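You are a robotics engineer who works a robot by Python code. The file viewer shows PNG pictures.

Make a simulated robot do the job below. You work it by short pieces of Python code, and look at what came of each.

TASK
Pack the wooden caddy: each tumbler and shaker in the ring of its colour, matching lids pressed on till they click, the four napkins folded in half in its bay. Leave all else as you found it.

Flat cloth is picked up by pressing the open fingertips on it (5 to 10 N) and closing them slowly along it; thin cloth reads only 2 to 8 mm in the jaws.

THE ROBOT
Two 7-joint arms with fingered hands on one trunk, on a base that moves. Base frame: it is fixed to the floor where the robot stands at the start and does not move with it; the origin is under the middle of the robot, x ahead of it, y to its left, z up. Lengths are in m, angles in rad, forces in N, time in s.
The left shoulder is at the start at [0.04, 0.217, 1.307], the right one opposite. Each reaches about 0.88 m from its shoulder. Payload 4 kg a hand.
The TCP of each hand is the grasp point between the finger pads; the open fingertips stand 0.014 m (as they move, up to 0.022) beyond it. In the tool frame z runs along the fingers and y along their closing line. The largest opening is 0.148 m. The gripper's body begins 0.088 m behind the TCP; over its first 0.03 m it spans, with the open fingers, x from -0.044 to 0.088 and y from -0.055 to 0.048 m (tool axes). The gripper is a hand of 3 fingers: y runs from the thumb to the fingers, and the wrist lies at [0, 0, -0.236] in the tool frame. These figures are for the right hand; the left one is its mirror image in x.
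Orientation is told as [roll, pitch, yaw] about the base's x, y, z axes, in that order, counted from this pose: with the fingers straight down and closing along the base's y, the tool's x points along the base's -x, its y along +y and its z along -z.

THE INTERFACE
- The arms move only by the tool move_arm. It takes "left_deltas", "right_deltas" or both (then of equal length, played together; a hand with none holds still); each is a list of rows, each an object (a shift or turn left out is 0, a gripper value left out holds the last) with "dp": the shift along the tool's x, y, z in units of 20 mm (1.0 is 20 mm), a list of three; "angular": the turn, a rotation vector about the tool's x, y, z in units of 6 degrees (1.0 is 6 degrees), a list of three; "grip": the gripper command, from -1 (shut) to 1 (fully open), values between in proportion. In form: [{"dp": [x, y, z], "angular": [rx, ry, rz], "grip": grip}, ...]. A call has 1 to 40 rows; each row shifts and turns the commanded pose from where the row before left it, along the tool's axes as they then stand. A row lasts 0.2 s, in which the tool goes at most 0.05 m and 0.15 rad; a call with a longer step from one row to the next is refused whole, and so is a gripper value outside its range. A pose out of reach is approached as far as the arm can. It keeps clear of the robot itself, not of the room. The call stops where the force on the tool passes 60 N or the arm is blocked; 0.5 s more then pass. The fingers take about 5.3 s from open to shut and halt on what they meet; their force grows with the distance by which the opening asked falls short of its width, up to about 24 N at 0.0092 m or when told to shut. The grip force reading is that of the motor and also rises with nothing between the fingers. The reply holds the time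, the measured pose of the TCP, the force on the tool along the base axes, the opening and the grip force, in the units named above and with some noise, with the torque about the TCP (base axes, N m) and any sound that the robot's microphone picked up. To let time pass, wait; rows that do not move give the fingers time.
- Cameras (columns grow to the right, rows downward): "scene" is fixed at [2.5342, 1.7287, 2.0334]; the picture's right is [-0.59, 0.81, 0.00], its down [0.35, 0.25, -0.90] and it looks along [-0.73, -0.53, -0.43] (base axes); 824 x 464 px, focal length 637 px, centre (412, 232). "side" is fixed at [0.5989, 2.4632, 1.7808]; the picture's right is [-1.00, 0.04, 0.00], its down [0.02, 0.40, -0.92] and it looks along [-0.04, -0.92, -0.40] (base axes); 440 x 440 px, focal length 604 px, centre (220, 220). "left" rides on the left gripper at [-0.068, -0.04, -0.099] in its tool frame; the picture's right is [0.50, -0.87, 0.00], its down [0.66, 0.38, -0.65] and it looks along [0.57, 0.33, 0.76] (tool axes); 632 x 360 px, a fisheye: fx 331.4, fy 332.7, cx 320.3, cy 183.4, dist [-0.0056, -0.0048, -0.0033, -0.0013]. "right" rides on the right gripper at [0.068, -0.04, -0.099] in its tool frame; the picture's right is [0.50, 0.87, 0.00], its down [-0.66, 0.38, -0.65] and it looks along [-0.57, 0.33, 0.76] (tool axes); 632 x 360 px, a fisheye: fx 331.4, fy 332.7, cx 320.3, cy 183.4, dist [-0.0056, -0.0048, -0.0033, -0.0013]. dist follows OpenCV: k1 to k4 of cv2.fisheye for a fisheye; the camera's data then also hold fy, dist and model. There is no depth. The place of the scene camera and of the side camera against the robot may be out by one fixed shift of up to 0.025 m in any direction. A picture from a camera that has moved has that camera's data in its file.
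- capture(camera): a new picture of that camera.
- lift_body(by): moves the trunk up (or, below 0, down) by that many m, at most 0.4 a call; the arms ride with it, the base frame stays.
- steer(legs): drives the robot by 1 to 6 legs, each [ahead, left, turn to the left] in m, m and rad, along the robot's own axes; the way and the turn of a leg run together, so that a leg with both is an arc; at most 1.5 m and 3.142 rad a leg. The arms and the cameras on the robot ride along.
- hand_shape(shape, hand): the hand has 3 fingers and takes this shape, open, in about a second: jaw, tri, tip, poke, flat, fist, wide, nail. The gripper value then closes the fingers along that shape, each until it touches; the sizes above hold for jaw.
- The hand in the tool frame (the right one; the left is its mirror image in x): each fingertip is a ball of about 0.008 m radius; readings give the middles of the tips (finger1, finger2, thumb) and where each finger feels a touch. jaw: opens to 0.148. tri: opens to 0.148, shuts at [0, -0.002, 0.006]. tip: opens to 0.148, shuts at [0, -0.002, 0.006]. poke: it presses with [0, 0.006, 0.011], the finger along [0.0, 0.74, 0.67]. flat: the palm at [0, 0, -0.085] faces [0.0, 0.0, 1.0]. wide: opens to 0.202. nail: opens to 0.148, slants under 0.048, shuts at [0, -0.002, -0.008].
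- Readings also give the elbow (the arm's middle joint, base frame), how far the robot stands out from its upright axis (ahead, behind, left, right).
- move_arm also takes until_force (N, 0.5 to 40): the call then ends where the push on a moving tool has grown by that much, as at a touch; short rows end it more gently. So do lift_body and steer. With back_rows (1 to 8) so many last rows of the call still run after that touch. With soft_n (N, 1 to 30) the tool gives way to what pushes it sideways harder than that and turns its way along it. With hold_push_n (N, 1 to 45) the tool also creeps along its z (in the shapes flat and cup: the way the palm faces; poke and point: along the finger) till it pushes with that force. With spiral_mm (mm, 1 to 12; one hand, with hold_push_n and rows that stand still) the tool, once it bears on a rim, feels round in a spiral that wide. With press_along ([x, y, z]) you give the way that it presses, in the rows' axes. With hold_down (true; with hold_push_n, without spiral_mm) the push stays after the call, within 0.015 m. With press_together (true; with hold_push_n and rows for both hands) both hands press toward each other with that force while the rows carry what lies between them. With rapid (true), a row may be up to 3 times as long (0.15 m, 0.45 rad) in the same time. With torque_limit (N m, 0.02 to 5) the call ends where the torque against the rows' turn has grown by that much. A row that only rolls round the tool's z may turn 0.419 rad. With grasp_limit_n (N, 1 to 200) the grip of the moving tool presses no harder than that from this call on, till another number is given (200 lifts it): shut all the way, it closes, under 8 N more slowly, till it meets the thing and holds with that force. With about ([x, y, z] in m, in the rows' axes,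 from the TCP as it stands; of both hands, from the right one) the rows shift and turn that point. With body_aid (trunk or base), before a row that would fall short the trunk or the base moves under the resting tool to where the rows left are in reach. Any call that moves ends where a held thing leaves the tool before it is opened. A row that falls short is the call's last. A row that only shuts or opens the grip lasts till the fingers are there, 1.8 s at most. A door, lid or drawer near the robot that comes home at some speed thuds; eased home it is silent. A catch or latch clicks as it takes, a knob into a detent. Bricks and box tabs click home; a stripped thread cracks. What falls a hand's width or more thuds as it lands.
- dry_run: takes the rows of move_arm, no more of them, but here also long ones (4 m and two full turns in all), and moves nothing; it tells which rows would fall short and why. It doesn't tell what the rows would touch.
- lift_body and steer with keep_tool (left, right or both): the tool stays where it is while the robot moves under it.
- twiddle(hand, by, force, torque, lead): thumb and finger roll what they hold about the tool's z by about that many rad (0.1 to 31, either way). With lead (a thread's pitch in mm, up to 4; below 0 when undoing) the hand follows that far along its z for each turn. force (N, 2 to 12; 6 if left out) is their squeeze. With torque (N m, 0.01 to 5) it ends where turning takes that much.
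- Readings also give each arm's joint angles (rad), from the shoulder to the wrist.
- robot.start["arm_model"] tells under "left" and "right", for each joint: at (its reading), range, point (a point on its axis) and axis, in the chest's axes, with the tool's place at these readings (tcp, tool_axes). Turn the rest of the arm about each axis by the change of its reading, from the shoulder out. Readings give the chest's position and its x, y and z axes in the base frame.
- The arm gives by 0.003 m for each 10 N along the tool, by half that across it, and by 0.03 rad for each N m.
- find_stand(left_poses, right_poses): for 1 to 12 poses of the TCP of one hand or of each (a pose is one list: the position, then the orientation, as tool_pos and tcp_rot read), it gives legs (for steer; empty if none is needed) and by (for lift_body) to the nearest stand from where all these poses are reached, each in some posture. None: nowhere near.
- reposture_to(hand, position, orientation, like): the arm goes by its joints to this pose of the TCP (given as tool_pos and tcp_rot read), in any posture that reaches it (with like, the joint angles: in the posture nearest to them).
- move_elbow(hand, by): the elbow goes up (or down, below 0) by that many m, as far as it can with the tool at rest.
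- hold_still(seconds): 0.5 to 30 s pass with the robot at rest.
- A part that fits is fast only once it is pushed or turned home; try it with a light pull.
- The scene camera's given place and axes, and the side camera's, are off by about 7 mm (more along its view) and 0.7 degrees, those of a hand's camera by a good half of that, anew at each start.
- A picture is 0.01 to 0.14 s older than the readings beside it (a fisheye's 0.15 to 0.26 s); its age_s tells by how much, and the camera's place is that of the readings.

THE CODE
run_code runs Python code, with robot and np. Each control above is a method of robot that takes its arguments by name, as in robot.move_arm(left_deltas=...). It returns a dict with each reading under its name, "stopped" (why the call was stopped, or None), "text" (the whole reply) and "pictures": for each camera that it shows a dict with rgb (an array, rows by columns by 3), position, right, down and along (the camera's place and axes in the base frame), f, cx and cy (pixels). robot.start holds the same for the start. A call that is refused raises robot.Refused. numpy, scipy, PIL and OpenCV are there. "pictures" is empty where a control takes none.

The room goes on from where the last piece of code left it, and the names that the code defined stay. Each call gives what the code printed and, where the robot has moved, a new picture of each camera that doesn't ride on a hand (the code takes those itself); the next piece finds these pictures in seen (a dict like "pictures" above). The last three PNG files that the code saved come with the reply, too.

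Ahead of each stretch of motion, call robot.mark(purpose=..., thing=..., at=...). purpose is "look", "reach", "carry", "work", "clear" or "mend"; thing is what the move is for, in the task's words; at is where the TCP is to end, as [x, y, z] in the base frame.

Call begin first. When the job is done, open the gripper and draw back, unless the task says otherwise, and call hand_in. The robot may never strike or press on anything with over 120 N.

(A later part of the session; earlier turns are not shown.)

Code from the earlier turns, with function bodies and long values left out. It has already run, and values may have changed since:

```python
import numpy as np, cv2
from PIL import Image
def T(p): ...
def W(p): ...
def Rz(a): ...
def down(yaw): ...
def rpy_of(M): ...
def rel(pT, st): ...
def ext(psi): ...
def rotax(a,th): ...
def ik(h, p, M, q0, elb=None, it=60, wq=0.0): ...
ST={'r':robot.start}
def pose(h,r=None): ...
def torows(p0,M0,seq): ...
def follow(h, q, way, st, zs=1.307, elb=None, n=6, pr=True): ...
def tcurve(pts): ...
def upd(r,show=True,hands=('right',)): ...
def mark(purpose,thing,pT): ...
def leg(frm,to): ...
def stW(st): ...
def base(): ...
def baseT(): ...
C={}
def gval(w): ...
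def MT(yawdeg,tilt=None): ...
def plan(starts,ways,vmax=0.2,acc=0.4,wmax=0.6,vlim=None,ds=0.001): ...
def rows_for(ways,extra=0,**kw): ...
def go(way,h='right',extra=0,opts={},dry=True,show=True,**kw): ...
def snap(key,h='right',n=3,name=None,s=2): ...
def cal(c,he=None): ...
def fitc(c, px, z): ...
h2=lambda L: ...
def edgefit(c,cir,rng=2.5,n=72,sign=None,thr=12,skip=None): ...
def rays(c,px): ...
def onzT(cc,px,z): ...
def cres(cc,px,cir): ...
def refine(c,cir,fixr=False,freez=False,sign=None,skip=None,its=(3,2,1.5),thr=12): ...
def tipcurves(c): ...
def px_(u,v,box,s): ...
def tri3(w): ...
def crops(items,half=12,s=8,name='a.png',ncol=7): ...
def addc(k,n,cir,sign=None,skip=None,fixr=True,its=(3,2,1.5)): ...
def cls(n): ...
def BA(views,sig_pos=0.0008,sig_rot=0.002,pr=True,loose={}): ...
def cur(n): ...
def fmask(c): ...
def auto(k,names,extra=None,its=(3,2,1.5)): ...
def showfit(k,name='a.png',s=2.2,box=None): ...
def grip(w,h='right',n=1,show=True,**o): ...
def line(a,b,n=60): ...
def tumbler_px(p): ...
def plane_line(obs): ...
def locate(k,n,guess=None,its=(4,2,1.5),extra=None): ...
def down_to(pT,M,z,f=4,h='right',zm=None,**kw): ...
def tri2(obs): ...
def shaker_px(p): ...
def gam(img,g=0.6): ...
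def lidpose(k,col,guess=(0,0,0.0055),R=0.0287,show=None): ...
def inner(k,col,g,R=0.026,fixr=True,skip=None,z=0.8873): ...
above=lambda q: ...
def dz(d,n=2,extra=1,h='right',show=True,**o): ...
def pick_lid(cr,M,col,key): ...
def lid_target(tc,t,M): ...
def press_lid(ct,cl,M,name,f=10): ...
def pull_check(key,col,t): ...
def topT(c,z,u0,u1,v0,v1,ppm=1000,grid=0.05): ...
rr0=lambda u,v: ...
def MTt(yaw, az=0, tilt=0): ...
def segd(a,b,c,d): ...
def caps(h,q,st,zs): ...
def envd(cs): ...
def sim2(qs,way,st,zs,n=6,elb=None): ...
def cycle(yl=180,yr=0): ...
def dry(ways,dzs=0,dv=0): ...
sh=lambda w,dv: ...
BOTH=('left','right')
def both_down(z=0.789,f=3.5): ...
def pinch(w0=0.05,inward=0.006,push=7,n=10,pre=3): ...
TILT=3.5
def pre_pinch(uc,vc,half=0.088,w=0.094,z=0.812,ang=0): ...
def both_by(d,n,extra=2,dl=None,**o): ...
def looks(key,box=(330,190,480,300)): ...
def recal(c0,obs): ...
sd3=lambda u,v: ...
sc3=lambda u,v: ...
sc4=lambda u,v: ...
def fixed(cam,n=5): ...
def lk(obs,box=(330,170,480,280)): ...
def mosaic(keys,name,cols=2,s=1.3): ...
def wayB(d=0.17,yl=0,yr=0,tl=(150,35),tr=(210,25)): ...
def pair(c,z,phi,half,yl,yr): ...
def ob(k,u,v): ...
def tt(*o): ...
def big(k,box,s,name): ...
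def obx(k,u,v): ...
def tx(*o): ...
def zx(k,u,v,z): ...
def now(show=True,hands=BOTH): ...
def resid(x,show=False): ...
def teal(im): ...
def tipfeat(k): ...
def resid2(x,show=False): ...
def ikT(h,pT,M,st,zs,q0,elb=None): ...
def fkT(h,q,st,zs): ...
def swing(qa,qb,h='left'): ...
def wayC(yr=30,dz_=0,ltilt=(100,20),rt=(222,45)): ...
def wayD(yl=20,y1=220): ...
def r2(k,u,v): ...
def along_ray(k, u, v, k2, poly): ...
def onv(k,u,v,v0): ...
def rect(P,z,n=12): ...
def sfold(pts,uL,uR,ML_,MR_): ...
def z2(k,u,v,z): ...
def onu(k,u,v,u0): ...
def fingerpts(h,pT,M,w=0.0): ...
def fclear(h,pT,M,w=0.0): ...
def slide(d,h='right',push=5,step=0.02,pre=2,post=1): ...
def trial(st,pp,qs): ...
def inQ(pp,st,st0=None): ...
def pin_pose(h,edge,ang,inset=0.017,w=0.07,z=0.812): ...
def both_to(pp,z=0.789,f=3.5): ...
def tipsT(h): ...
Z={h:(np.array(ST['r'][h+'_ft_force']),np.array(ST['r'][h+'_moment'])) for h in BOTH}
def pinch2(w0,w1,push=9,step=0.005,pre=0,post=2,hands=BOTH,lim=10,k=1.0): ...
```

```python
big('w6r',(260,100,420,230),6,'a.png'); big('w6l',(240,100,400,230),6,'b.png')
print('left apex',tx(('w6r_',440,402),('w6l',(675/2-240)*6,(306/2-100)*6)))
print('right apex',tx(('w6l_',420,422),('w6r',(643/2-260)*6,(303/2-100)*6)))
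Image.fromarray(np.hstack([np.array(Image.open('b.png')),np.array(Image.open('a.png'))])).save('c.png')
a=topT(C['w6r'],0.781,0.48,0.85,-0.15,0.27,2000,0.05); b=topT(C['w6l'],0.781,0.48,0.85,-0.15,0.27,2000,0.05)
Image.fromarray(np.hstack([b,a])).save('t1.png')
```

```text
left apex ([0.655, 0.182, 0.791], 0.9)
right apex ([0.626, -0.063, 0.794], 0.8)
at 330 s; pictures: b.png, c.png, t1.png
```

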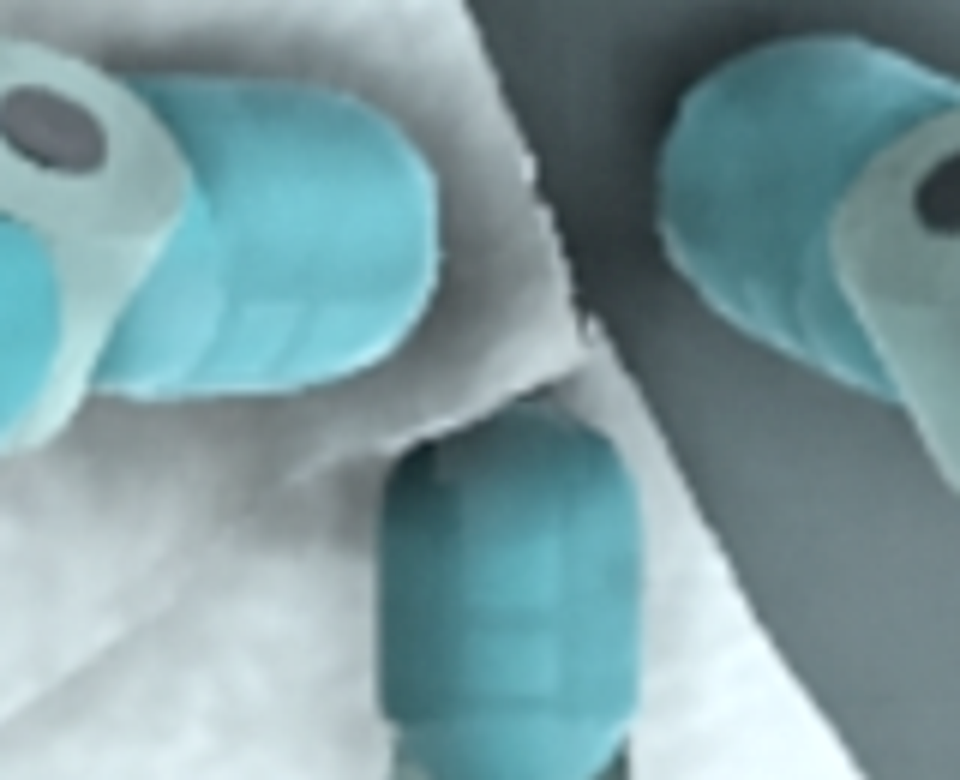

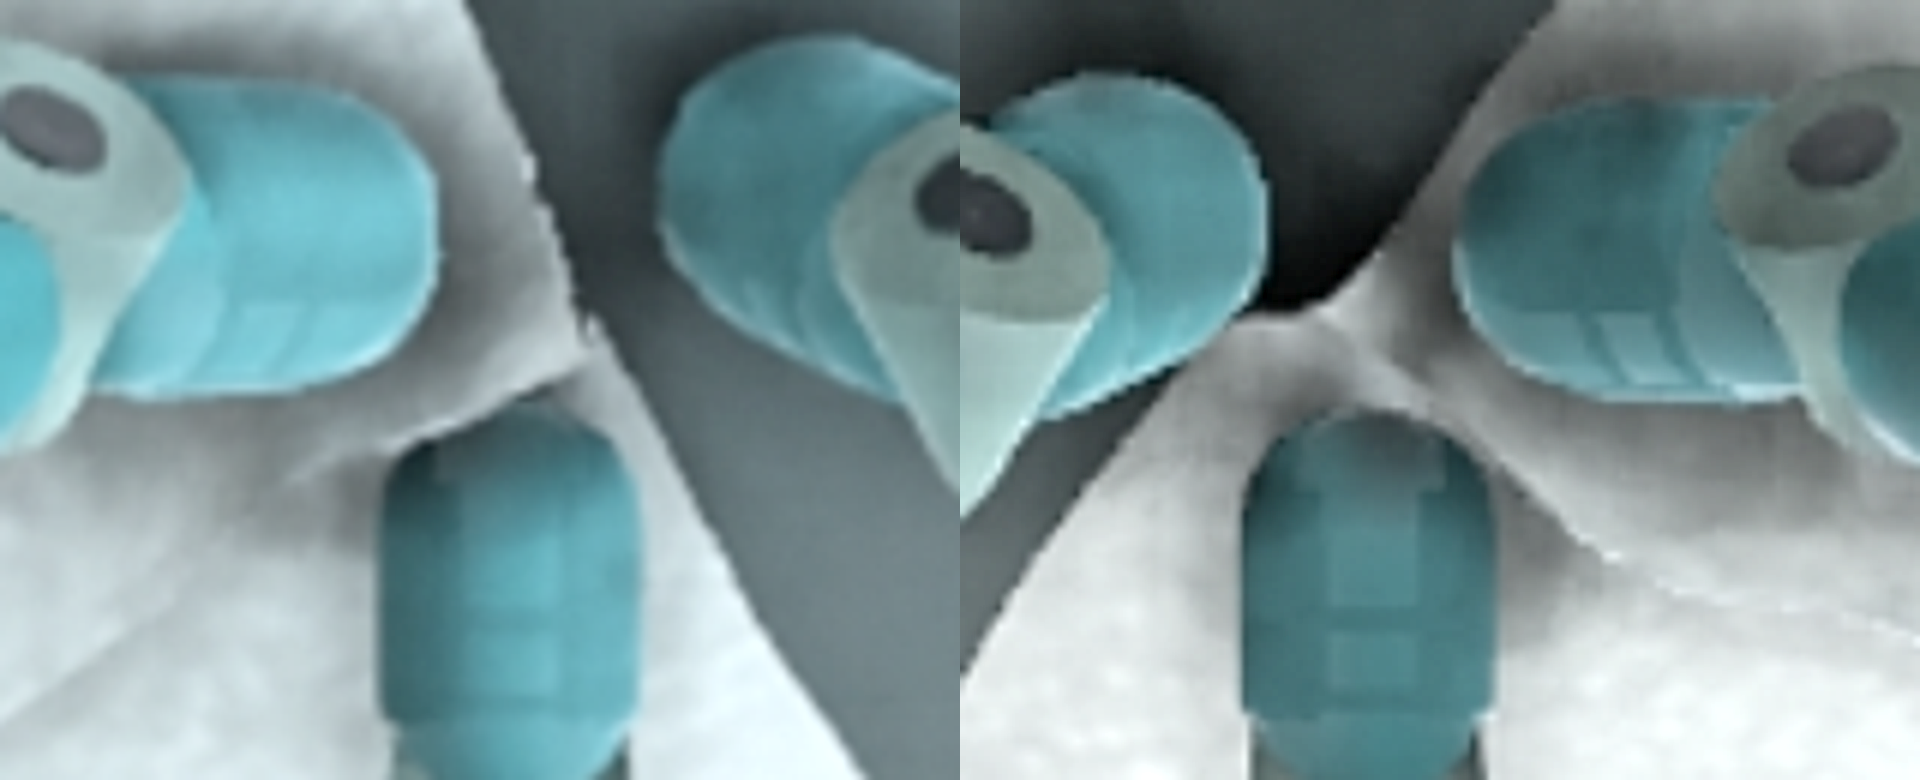

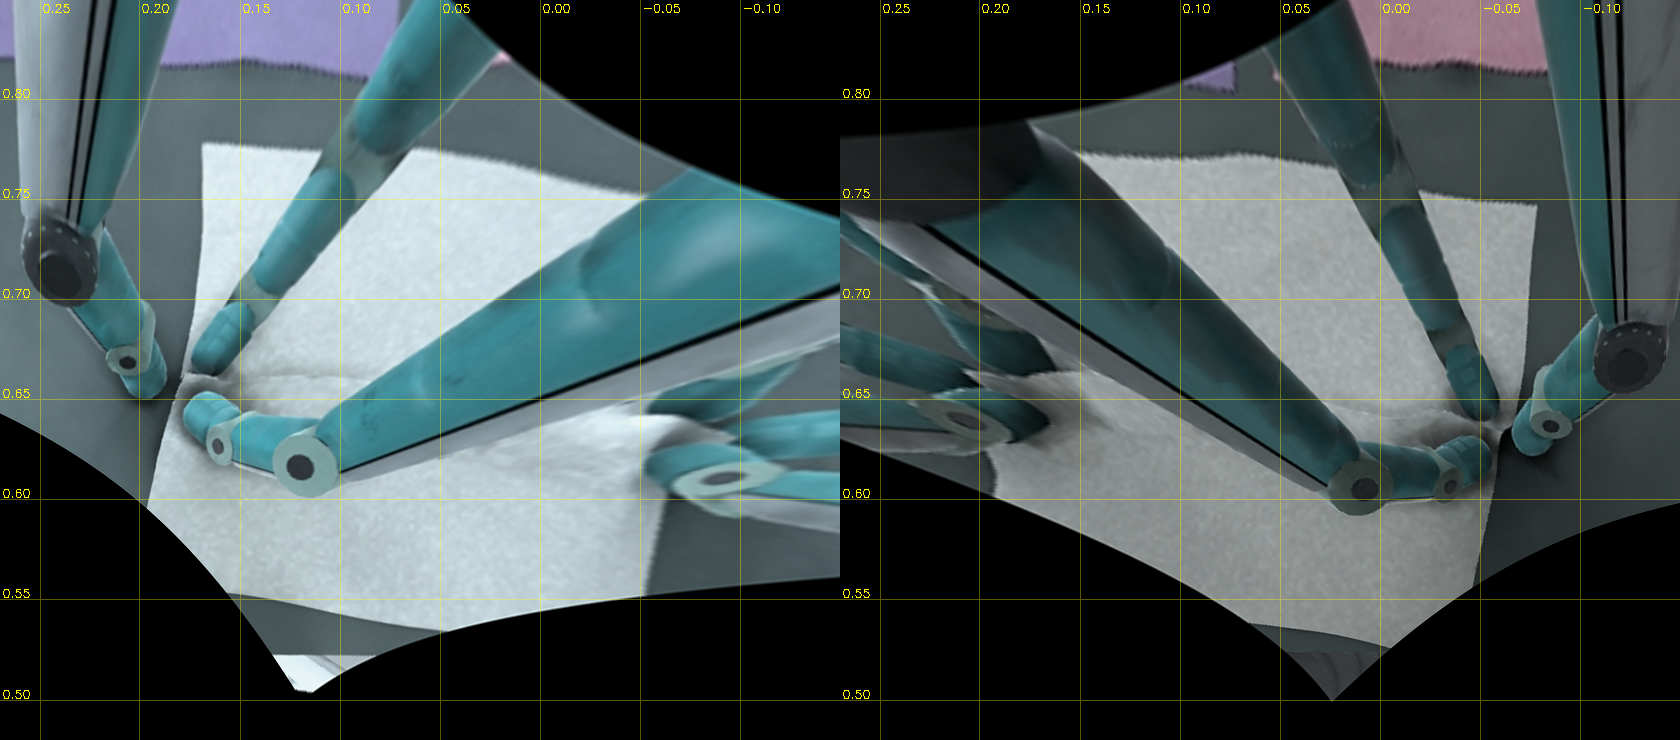

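```python
def pinch2(w0,w1,push=9,step=0.005,pre=0,post=2,hands=BOTH,lim=10,k=1.0,sink=0.0):
    n=max(int(round((w0-w1)/step)),1); a={}
    for h in hands:
        M=pose(h)[1]; e=M[:,1]*[1,1,0]; e/=np.linalg.norm(e)
        dr=(w0-w1)/2/n
        d=M.T@(e*k*dr/2+np.array([0,0,-dr/2*np.sin(np.radians(TILT))-sink/n]))/0.02
        a[h+'_deltas']=[{}]*pre+[{'dp':[float(x) for x in d],'grip':gval(w0+(w1-w0)*(i+1)/n)} for i in range(n)]+[{}]*post
    return upd(robot.move_arm(**a,hold_push_n=push,grasp_limit_n=lim),True,hands)
r=pinch2(0.026,0.0,push=8,step=0.0052,k=1.2,sink=0.0012,pre=1,post=4)
for h in BOTH: print(h,tipsT(h).tolist(),ST['r'][h+'_fingertips'])
looks('w7',(330,210,450,298))
```

```text
t 333.0 stopped: None | base [0.2234, 0.4521, -0.013] chest z 1.2593
  left T [0.6516 0.1689 0.7962] rpy [  -3.7    0.  -186.7] F [-0.2, 1.7, 6.8] M [0.04, -0.09, 0.02] w 0.0 gf 10.7 q [1.187, -0.382, -1.887, 0.981, 1.805, -1.555, 0.377] elb [0.63 0.42 1.13]
  right T [ 0.6305 -0.0499  0.7913] rpy [-3.9 -0.1 -6.7] F [-0.8, -1.9, 9.9] M [-0.13, -0.03, 0.0] w 0.0132 gf 10.0 q [0.323, 0.84, -0.454, 1.716, 1.506, -2.042, -0.517] elb [ 0.36 -0.08  1.03]
  extra {'left_mean force': [0.08, 1.63, 8.99], 'right_mean force': [-0.45, -2.04, 8.59], "left joints allow a turn about the tool's z of": [3.316, -2.618], "right joints allow a turn about the tool's z of": [3.491, -2.443], 'stops so far': '1, the hardest at 64 N'}
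left [[0.6442, 0.1677, 0.7905], [0.6584, 0.1649, 0.7892], [0.6517, 0.1732, 0.7894]] [[-0.0072, 0.0024, 0.0056], [0.0073, 0.0036, 0.0068], [-0.0003, -0.0038, 0.0071]]
right [[0.6244, -0.0478, 0.7896], [0.6367, -0.0484, 0.7902], [0.6302, -0.0582, 0.7894]] [[0.0063, 0.0015, 0.0016], [-0.006, 0.0023, 0.001], [-0.0006, -0.0081, 0.0025]]
at 333 s; pictures: scene, side, a.png, b.png, c.png
```

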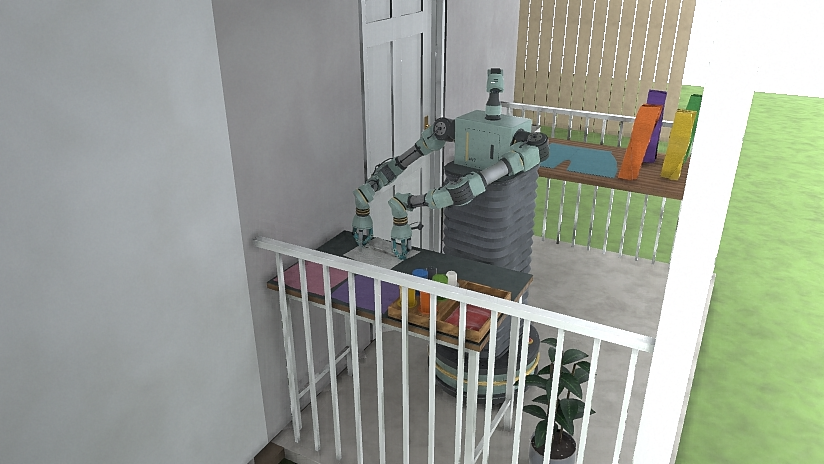

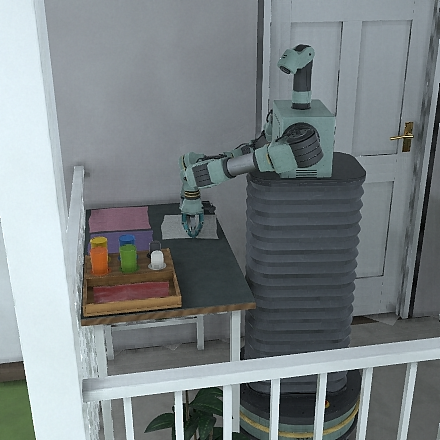

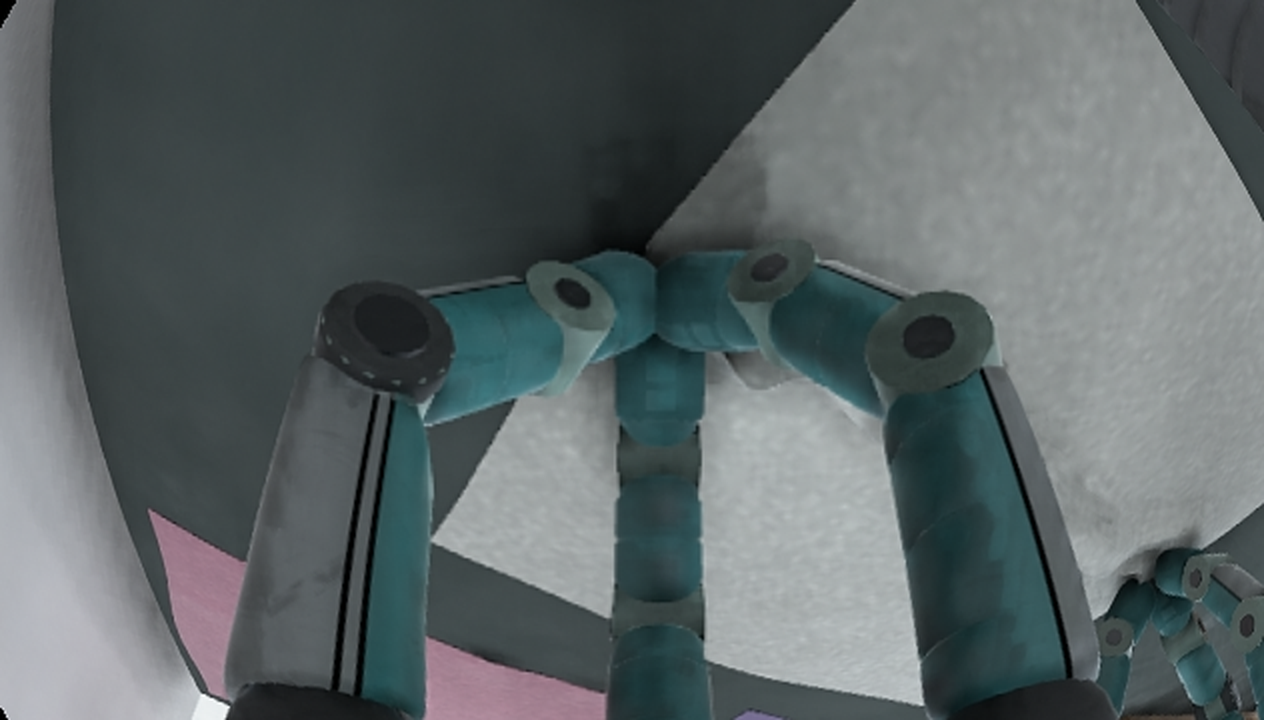

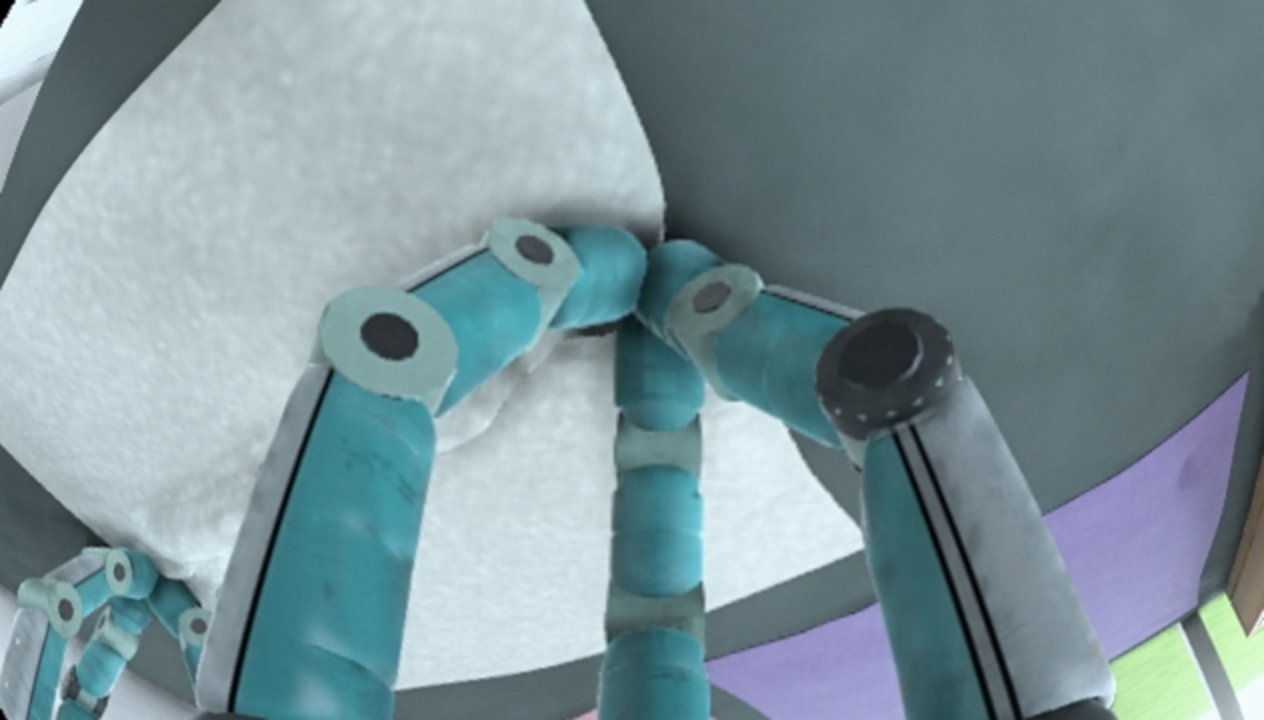

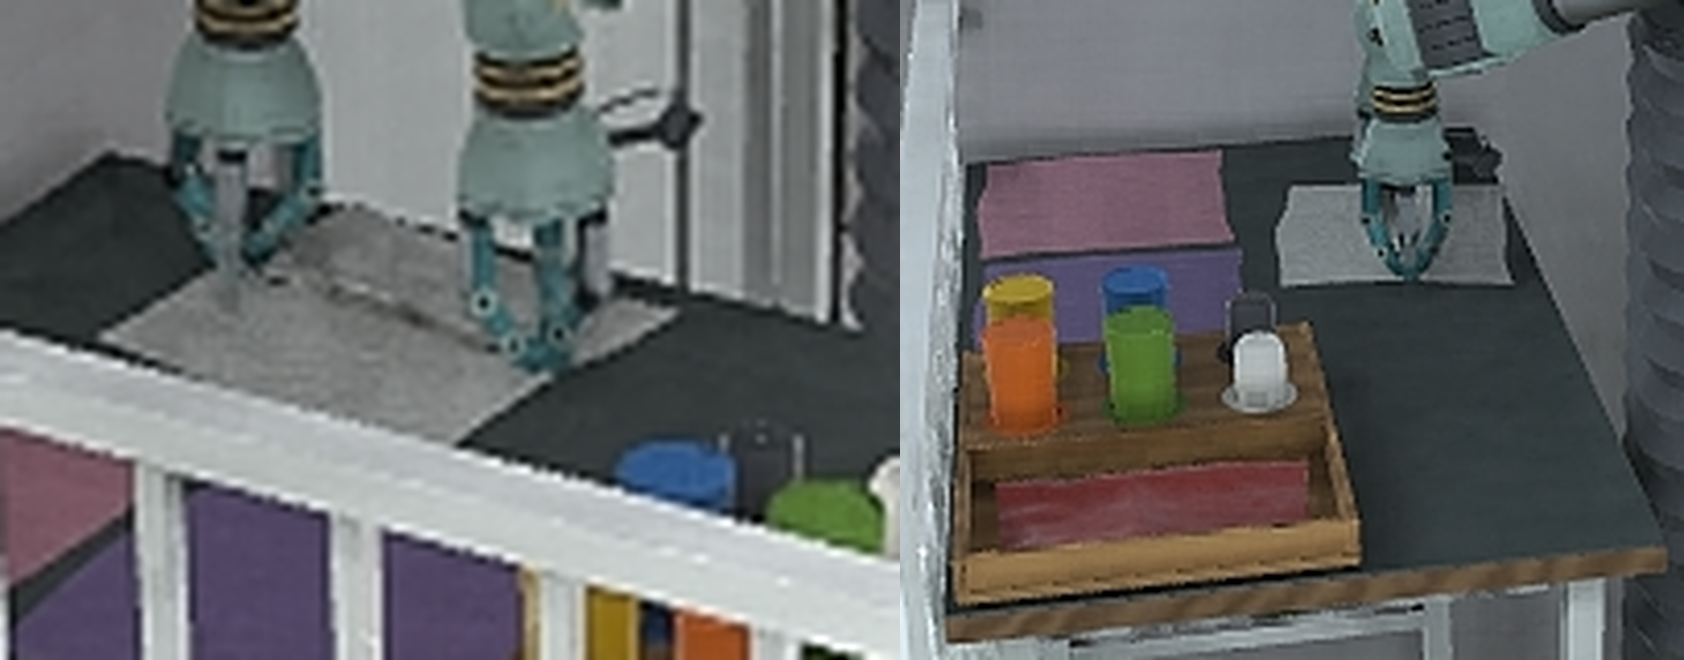

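```python
mark('work','white napkin',(0.6305,-0.05,0.82))
pl=T(pose('left')[0]); pr=T(pose('right')[0])
r=both_by((0,0,0.031),5,extra=2,dl=(0,0,0.027))
for h in BOTH: print(h,tipsT(h).tolist(),ST['r'][h+'_fingertips'])
looks('w8',(330,210,450,298))
```

```text
t 334.1 stopped: stopped in row 4 (right hand): the held thing left the tool; the commanded pose is now the measured one | base [0.2234, 0.4521, -0.013] chest z 1.2592
  left T [0.6511 0.1688 0.8144] rpy [  -3.7    0.  -186.7] F [-0.3, -0.2, -0.5] M [0.03, -0.07, -0.01] w 0.0 gf 7.3 q [1.229, -0.368, -1.873, 1.044, 1.836, -1.585, 0.424] elb [0.64 0.42 1.14]
  right T [ 0.6308 -0.0493  0.8107] rpy [-3.6  0.1 -6.8] F [0.1, 1.1, 0.0] M [-0.19, 0.04, -0.04] w 0.0004 gf 0.1 q [0.351, 0.876, -0.469, 1.759, 1.58, -2.084, -0.456] elb [ 0.36 -0.09  1.04]
  extra {"left joints allow a turn about the tool's z of": [3.316, -2.618], "right joints allow a turn about the tool's z of": [3.316, -2.443], 'stops so far': '1, the hardest at 64 N', 'stopped in row 4 (right hand)': 'the held thing left the tool; the commanded pose is now the measured one'}
left [[0.6436, 0.1656, 0.808], [0.6581, 0.1649, 0.8081], [0.6515, 0.1739, 0.8072]] [[-0.0071, 0.0044, 0.0061], [0.0074, 0.0034, 0.0061], [-0.0002, -0.0047, 0.0075]]
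right [[0.623, -0.0448, 0.8047], [0.6391, -0.0468, 0.8045], [0.63, -0.0584, 0.8055]] [[0.0083, 0.0039, 0.0058], [-0.0079, 0.0038, 0.006], [-0.0003, -0.0088, 0.0058]]
at 334 s; pictures: scene, side, a.png, b.png, c.png
```

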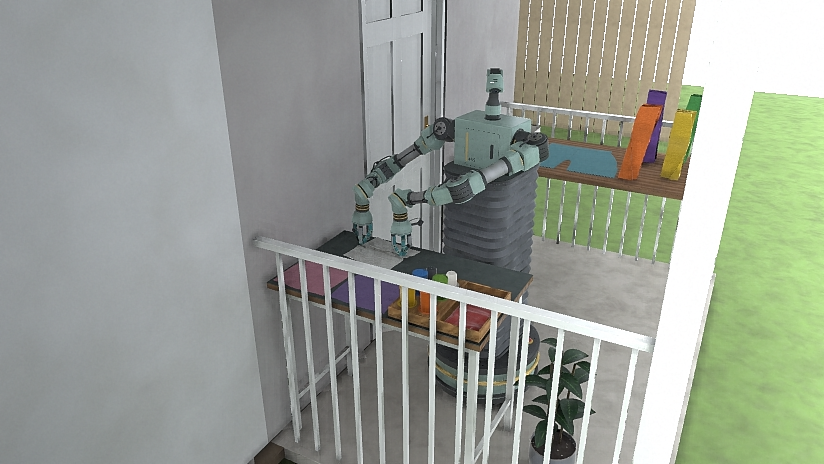

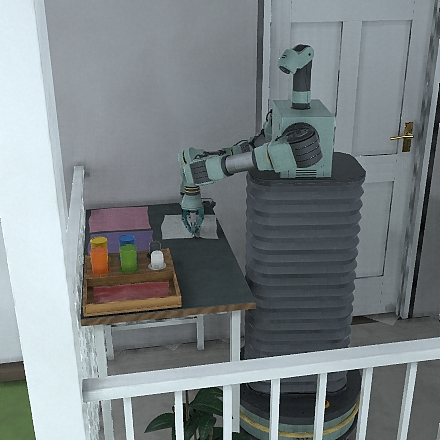

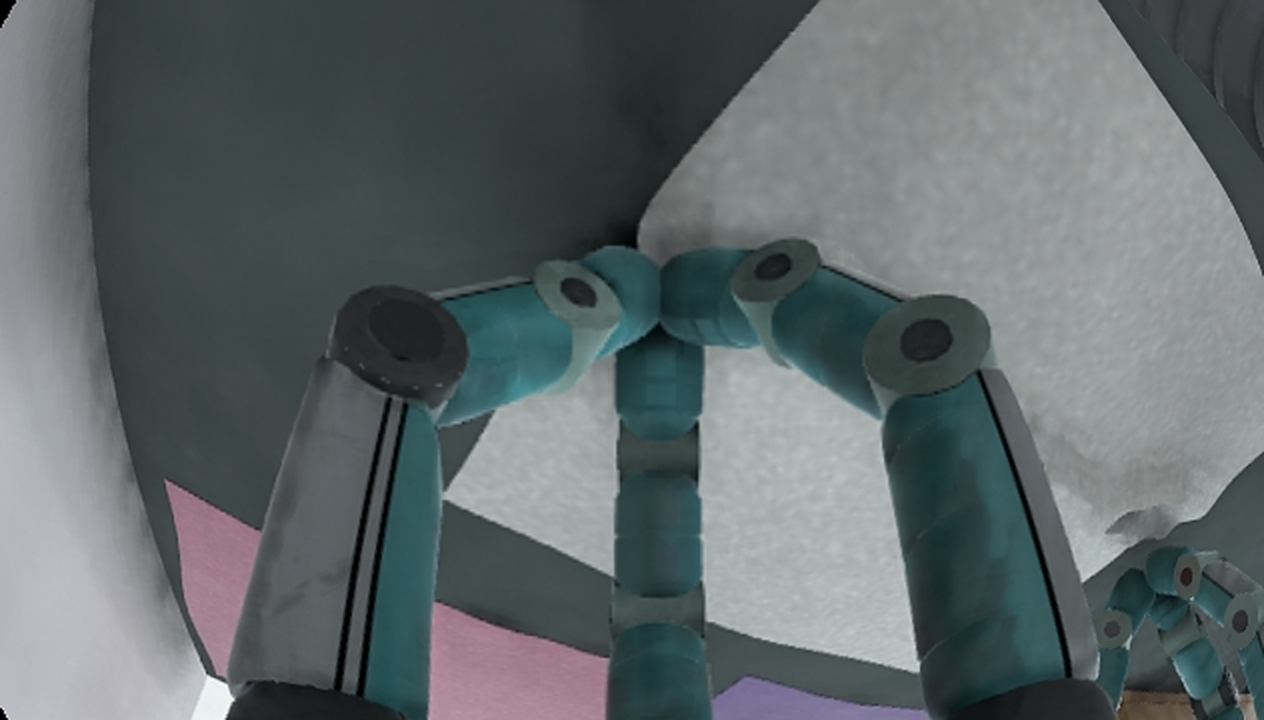

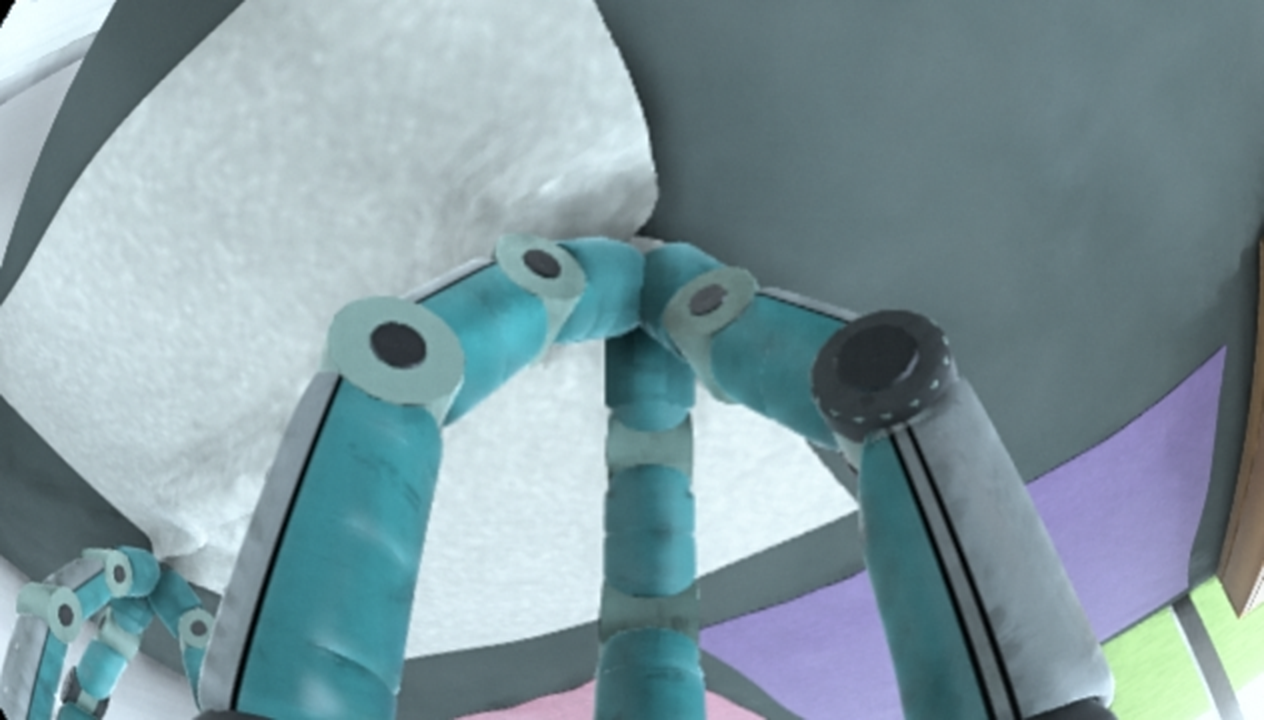

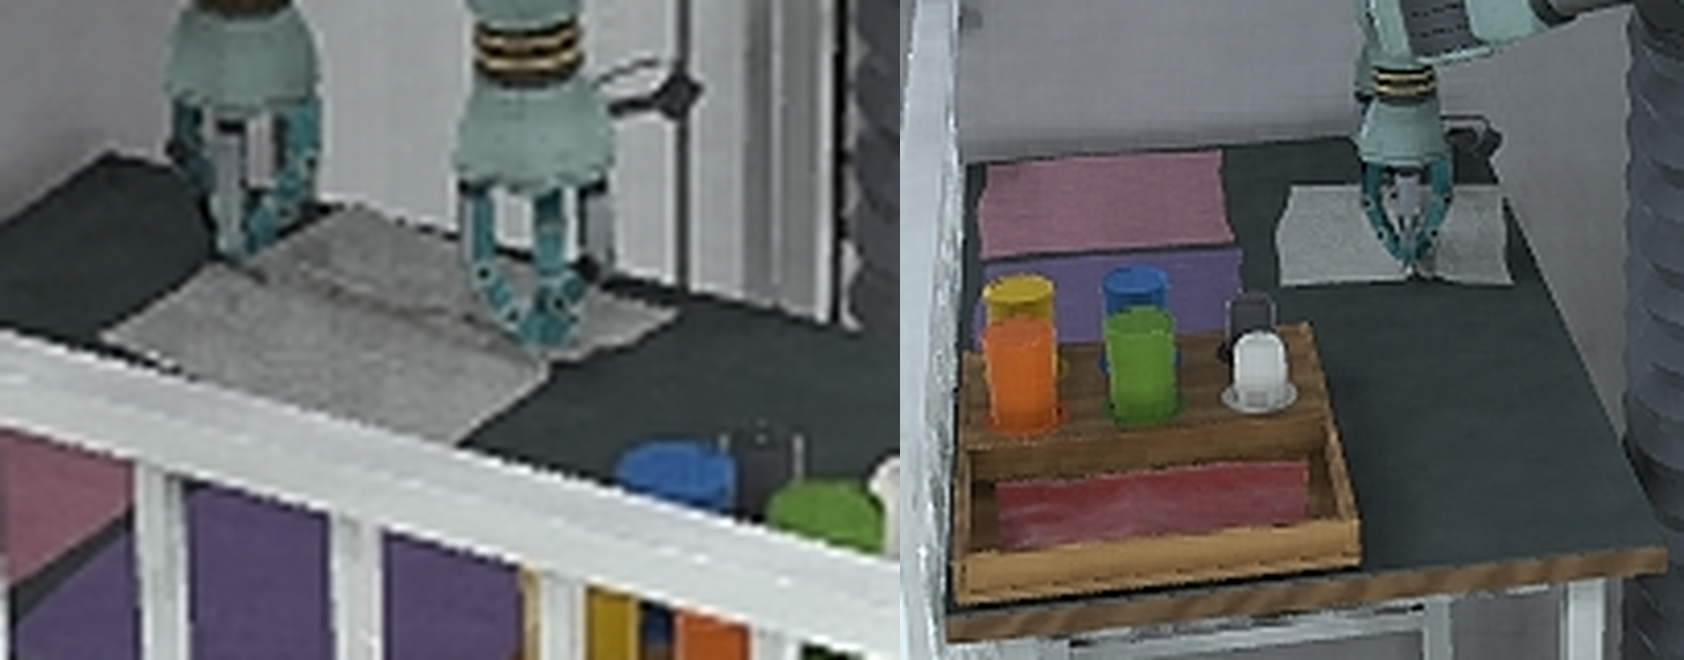

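```python
pp={'left':pin_pose('left',(0.652,0.1845),-7,inset=0.016,w=0.10,z=0.818),'right':pin_pose('right',(0.627,-0.064),-7,inset=0.016,w=0.10,z=0.818)}
mark('mend','white napkin',pp['right'][0])
a={}
for h in BOTH:
    p,M=pose(h); d=M.T@(W(pp[h][0])-p)/0.02
    a[h+'_deltas']=[{'dp':[float(x) for x in d/16],'grip':gval(0.10)}]*16+[{}]*3
r=upd(robot.move_arm(**a),True,BOTH)
looks('w9',(330,210,450,298))
a=topT(C['w9r'],0.781,0.48,0.85,-0.15,0.27,2000,0.05); b=topT(C['w9l'],0.781,0.48,0.85,-0.15,0.27,2000,0.05)
Image.fromarray(np.hstack([b,a])).save('c.png')
for h in BOTH: print(h,tipsT(h).tolist())
```

```text
t 338.0 stopped: None | base [0.2234, 0.4521, -0.013] chest z 1.2592
  left T [0.6531 0.1977 0.8184] rpy [  -3.7    0.  -186.7] F [-0.2, -0.7, -0.1] M [0.12, -0.06, 0.0] w 0.0984 gf 0.1 q [1.258, -0.276, -1.881, 1.204, 1.827, -1.58, 0.49] elb [0.66 0.45 1.14]
  right T [ 0.6262 -0.0772  0.8172] rpy [-3.6  0.1 -6.8] F [-0.2, 0.8, 0.3] M [-0.15, -0.03, -0.01] w 0.0984 gf 0.1 q [0.34, 0.92, -0.435, 1.723, 1.595, -2.049, -0.538] elb [ 0.35 -0.1   1.05]
  extra {'left_mean force': [-0.13, -0.38, -0.02], 'right_mean force': [-0.09, 0.82, 0.44], "left joints allow a turn about the tool's z of": [3.491, -2.618], "right joints allow a turn about the tool's z of": [3.491, -2.443], 'stops so far': '1, the hardest at 64 N'}
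left [[0.6004, 0.1747, 0.8108], [0.699, 0.1629, 0.8106], [0.6596, 0.2554, 0.8155]]
right [[0.5794, -0.0421, 0.8092], [0.6794, -0.0552, 0.8095], [0.619, -0.1349, 0.8144]]
at 338 s; pictures: scene, side, a.png, b.png, c.png
```

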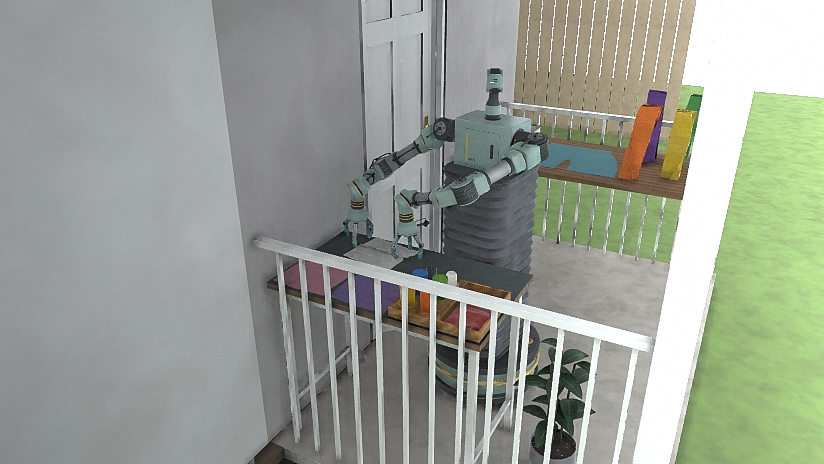

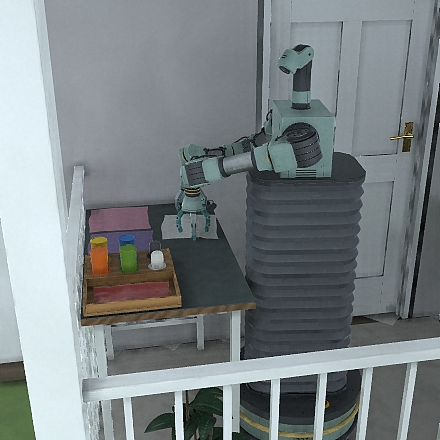

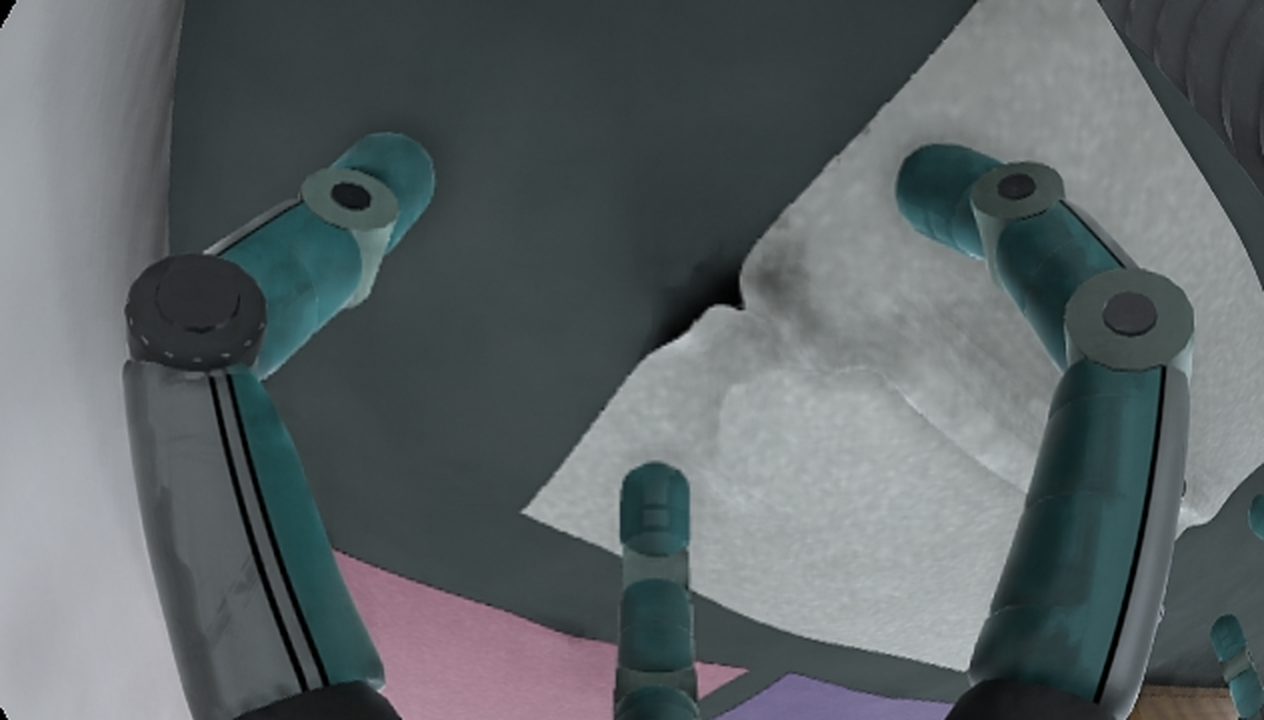

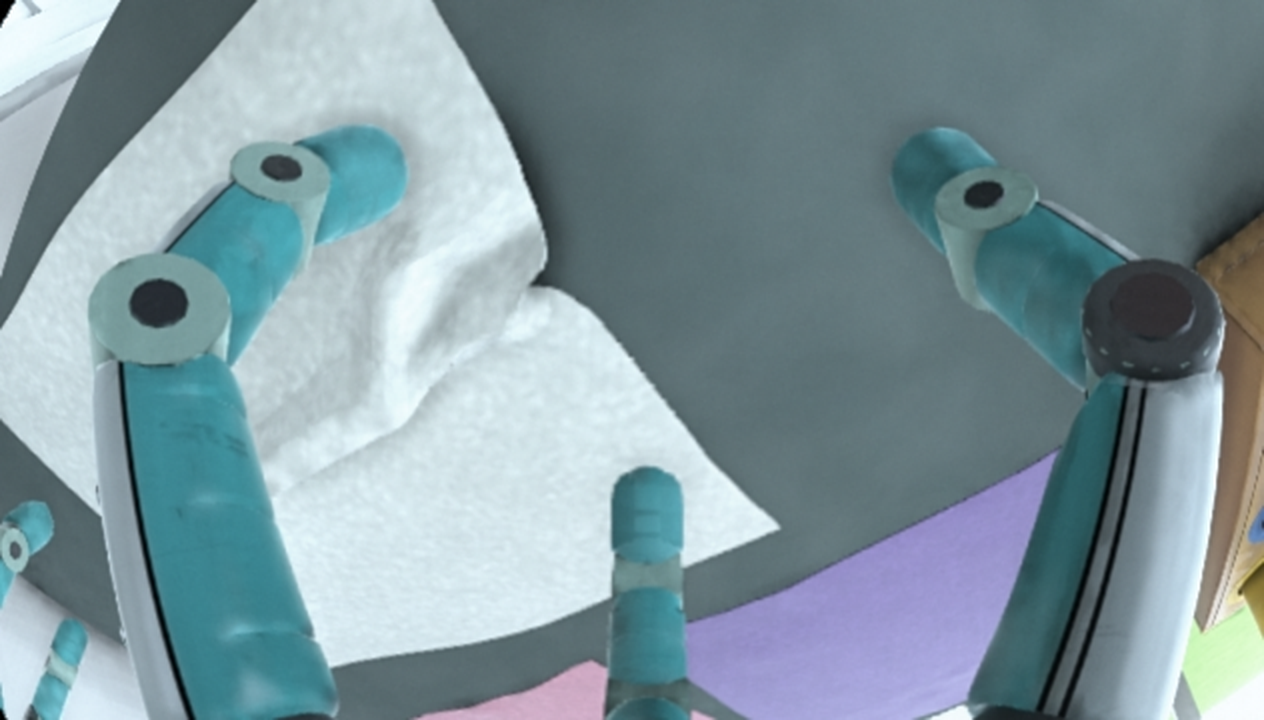

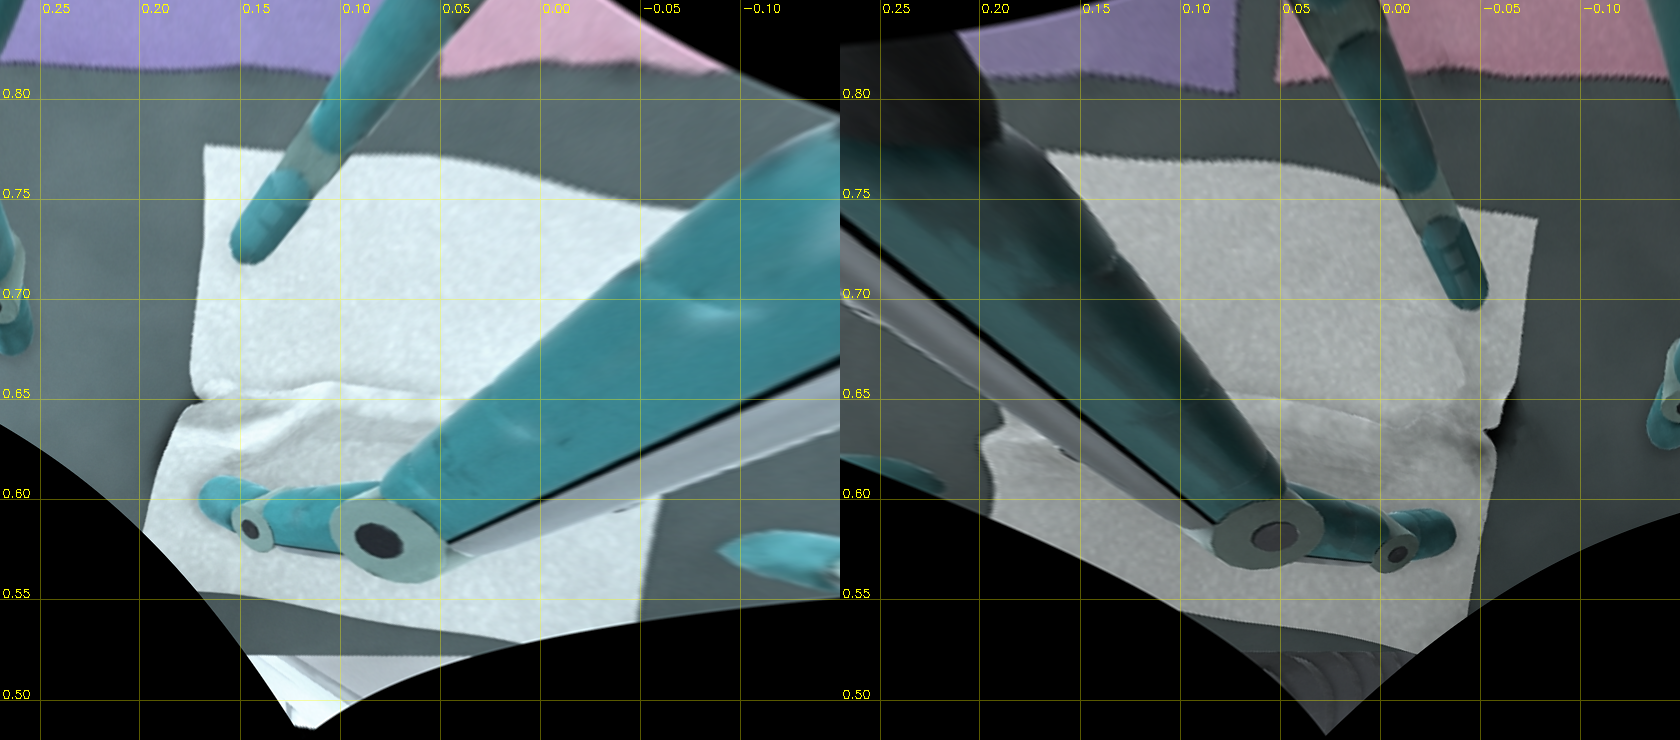

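```python
pp={'left':pin_pose('left',(0.659,0.1805),-9.5,inset=0.016,w=0.10,z=0.806),'right':pin_pose('right',(0.623,-0.0585),-9.5,inset=0.016,w=0.10,z=0.806)}
print({h:np.round(pp[h][0],4) for h in pp})
mark('mend','white napkin',(*pp['right'][0][:2],0.797))
r=both_to(pp,0.79,3.5)
r=upd(robot.move_arm(left_deltas=[{}]*6,right_deltas=[{}]*6,hold_push_n=8),True,BOTH)
for h in BOTH: print(h,tipsT(h).tolist(),'dM',np.round(T(np.array(ST['r'][h+'_moment'])-Z[h][1]),2))
looks('w10',(330,210,450,298))
a=topT(C['w10r'],0.781,0.48,0.85,-0.15,0.27,2000,0.05); b=topT(C['w10l'],0.781,0.48,0.85,-0.15,0.27,2000,0.05)
Image.fromarray(np.hstack([b,a])).save('c.png')
```

```text
{'left': array([0.6611, 0.1933, 0.806 ]), 'right': array([ 0.6209, -0.0713,  0.806 ])}
rows 6
t 340.0 stopped: stopped in row 6 (left hand): the force on the tool changed by as much as was asked; the commanded pose now lies on the row's line, as far along as the tool got | base [0.2234, 0.4521, -0.013] chest z 1.2592
  left T [0.6608 0.1931 0.7971] rpy [ -3.2   0.2 170.6] F [0.1, -0.3, 1.2] M [-0.04, -0.04, 0.0] w 0.098 gf 0.0 q [1.204, -0.291, -1.878, 1.114, 1.777, -1.552, 0.374] elb [0.65 0.44 1.13]
  right T [ 0.6202 -0.0716  0.7974] rpy [-3.4  0.1 -9.4] F [0.0, 0.9, 1.1] M [-0.17, 0.0, -0.03] w 0.0996 gf 0.1 q [0.305, 0.901, -0.438, 1.709, 1.539, -1.997, -0.522] elb [ 0.34 -0.1   1.04]
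  extra {"left joints allow a turn about the tool's z of": [3.316, -2.793], "right joints allow a turn about the tool's z of": [3.491, -2.443], 'stops so far': '1, the hardest at 64 N', 'stopped in row 6 (left hand)': "the force on the tool changed by as much as was asked; the commanded pose now lies on the row's line, as far along as the tool got"}
t 341.7 stopped: None | base [0.2234, 0.4521, -0.011] chest z 1.2593
  left T [0.661  0.1932 0.7969] rpy [ -3.    0.  170.7] F [-0.4, 0.6, 7.3] M [-0.21, 0.04, 0.04] w 0.1 gf 0.1 q [1.201, -0.291, -1.874, 1.107, 1.775, -1.548, 0.365] elb [0.65 0.44 1.13]
  right T [ 0.6208 -0.0718  0.797 ] rpy [-3.1  0.2 -9.4] F [-1.4, 1.5, 8.5] M [0.02, -0.07, 0.03] w 0.1004 gf 0.0 q [0.309, 0.899, -0.436, 1.695, 1.543, -1.993, -0.536] elb [ 0.35 -0.1   1.04]
  extra {'left_mean force': [-0.33, 0.38, 6.61], 'right_mean force': [-0.32, 1.27, 6.6], "left joints allow a turn about the tool's z of": [3.316, -2.793], "right joints allow a turn about the tool's z of": [3.491, -2.443], 'stops so far': '1, the hardest at 64 N'}
left [[0.6074, 0.1726, 0.7897], [0.7053, 0.1563, 0.7895], [0.6702, 0.2505, 0.7932]] dM [-0.19  0.14  0.02]
right [[0.5757, -0.0346, 0.7894], [0.6749, -0.0521, 0.7895], [0.611, -0.1291, 0.7936]] dM [ 0.12 -0.14  0.04]
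at 342 s; pictures: scene, side, a.png, b.png, c.png
```

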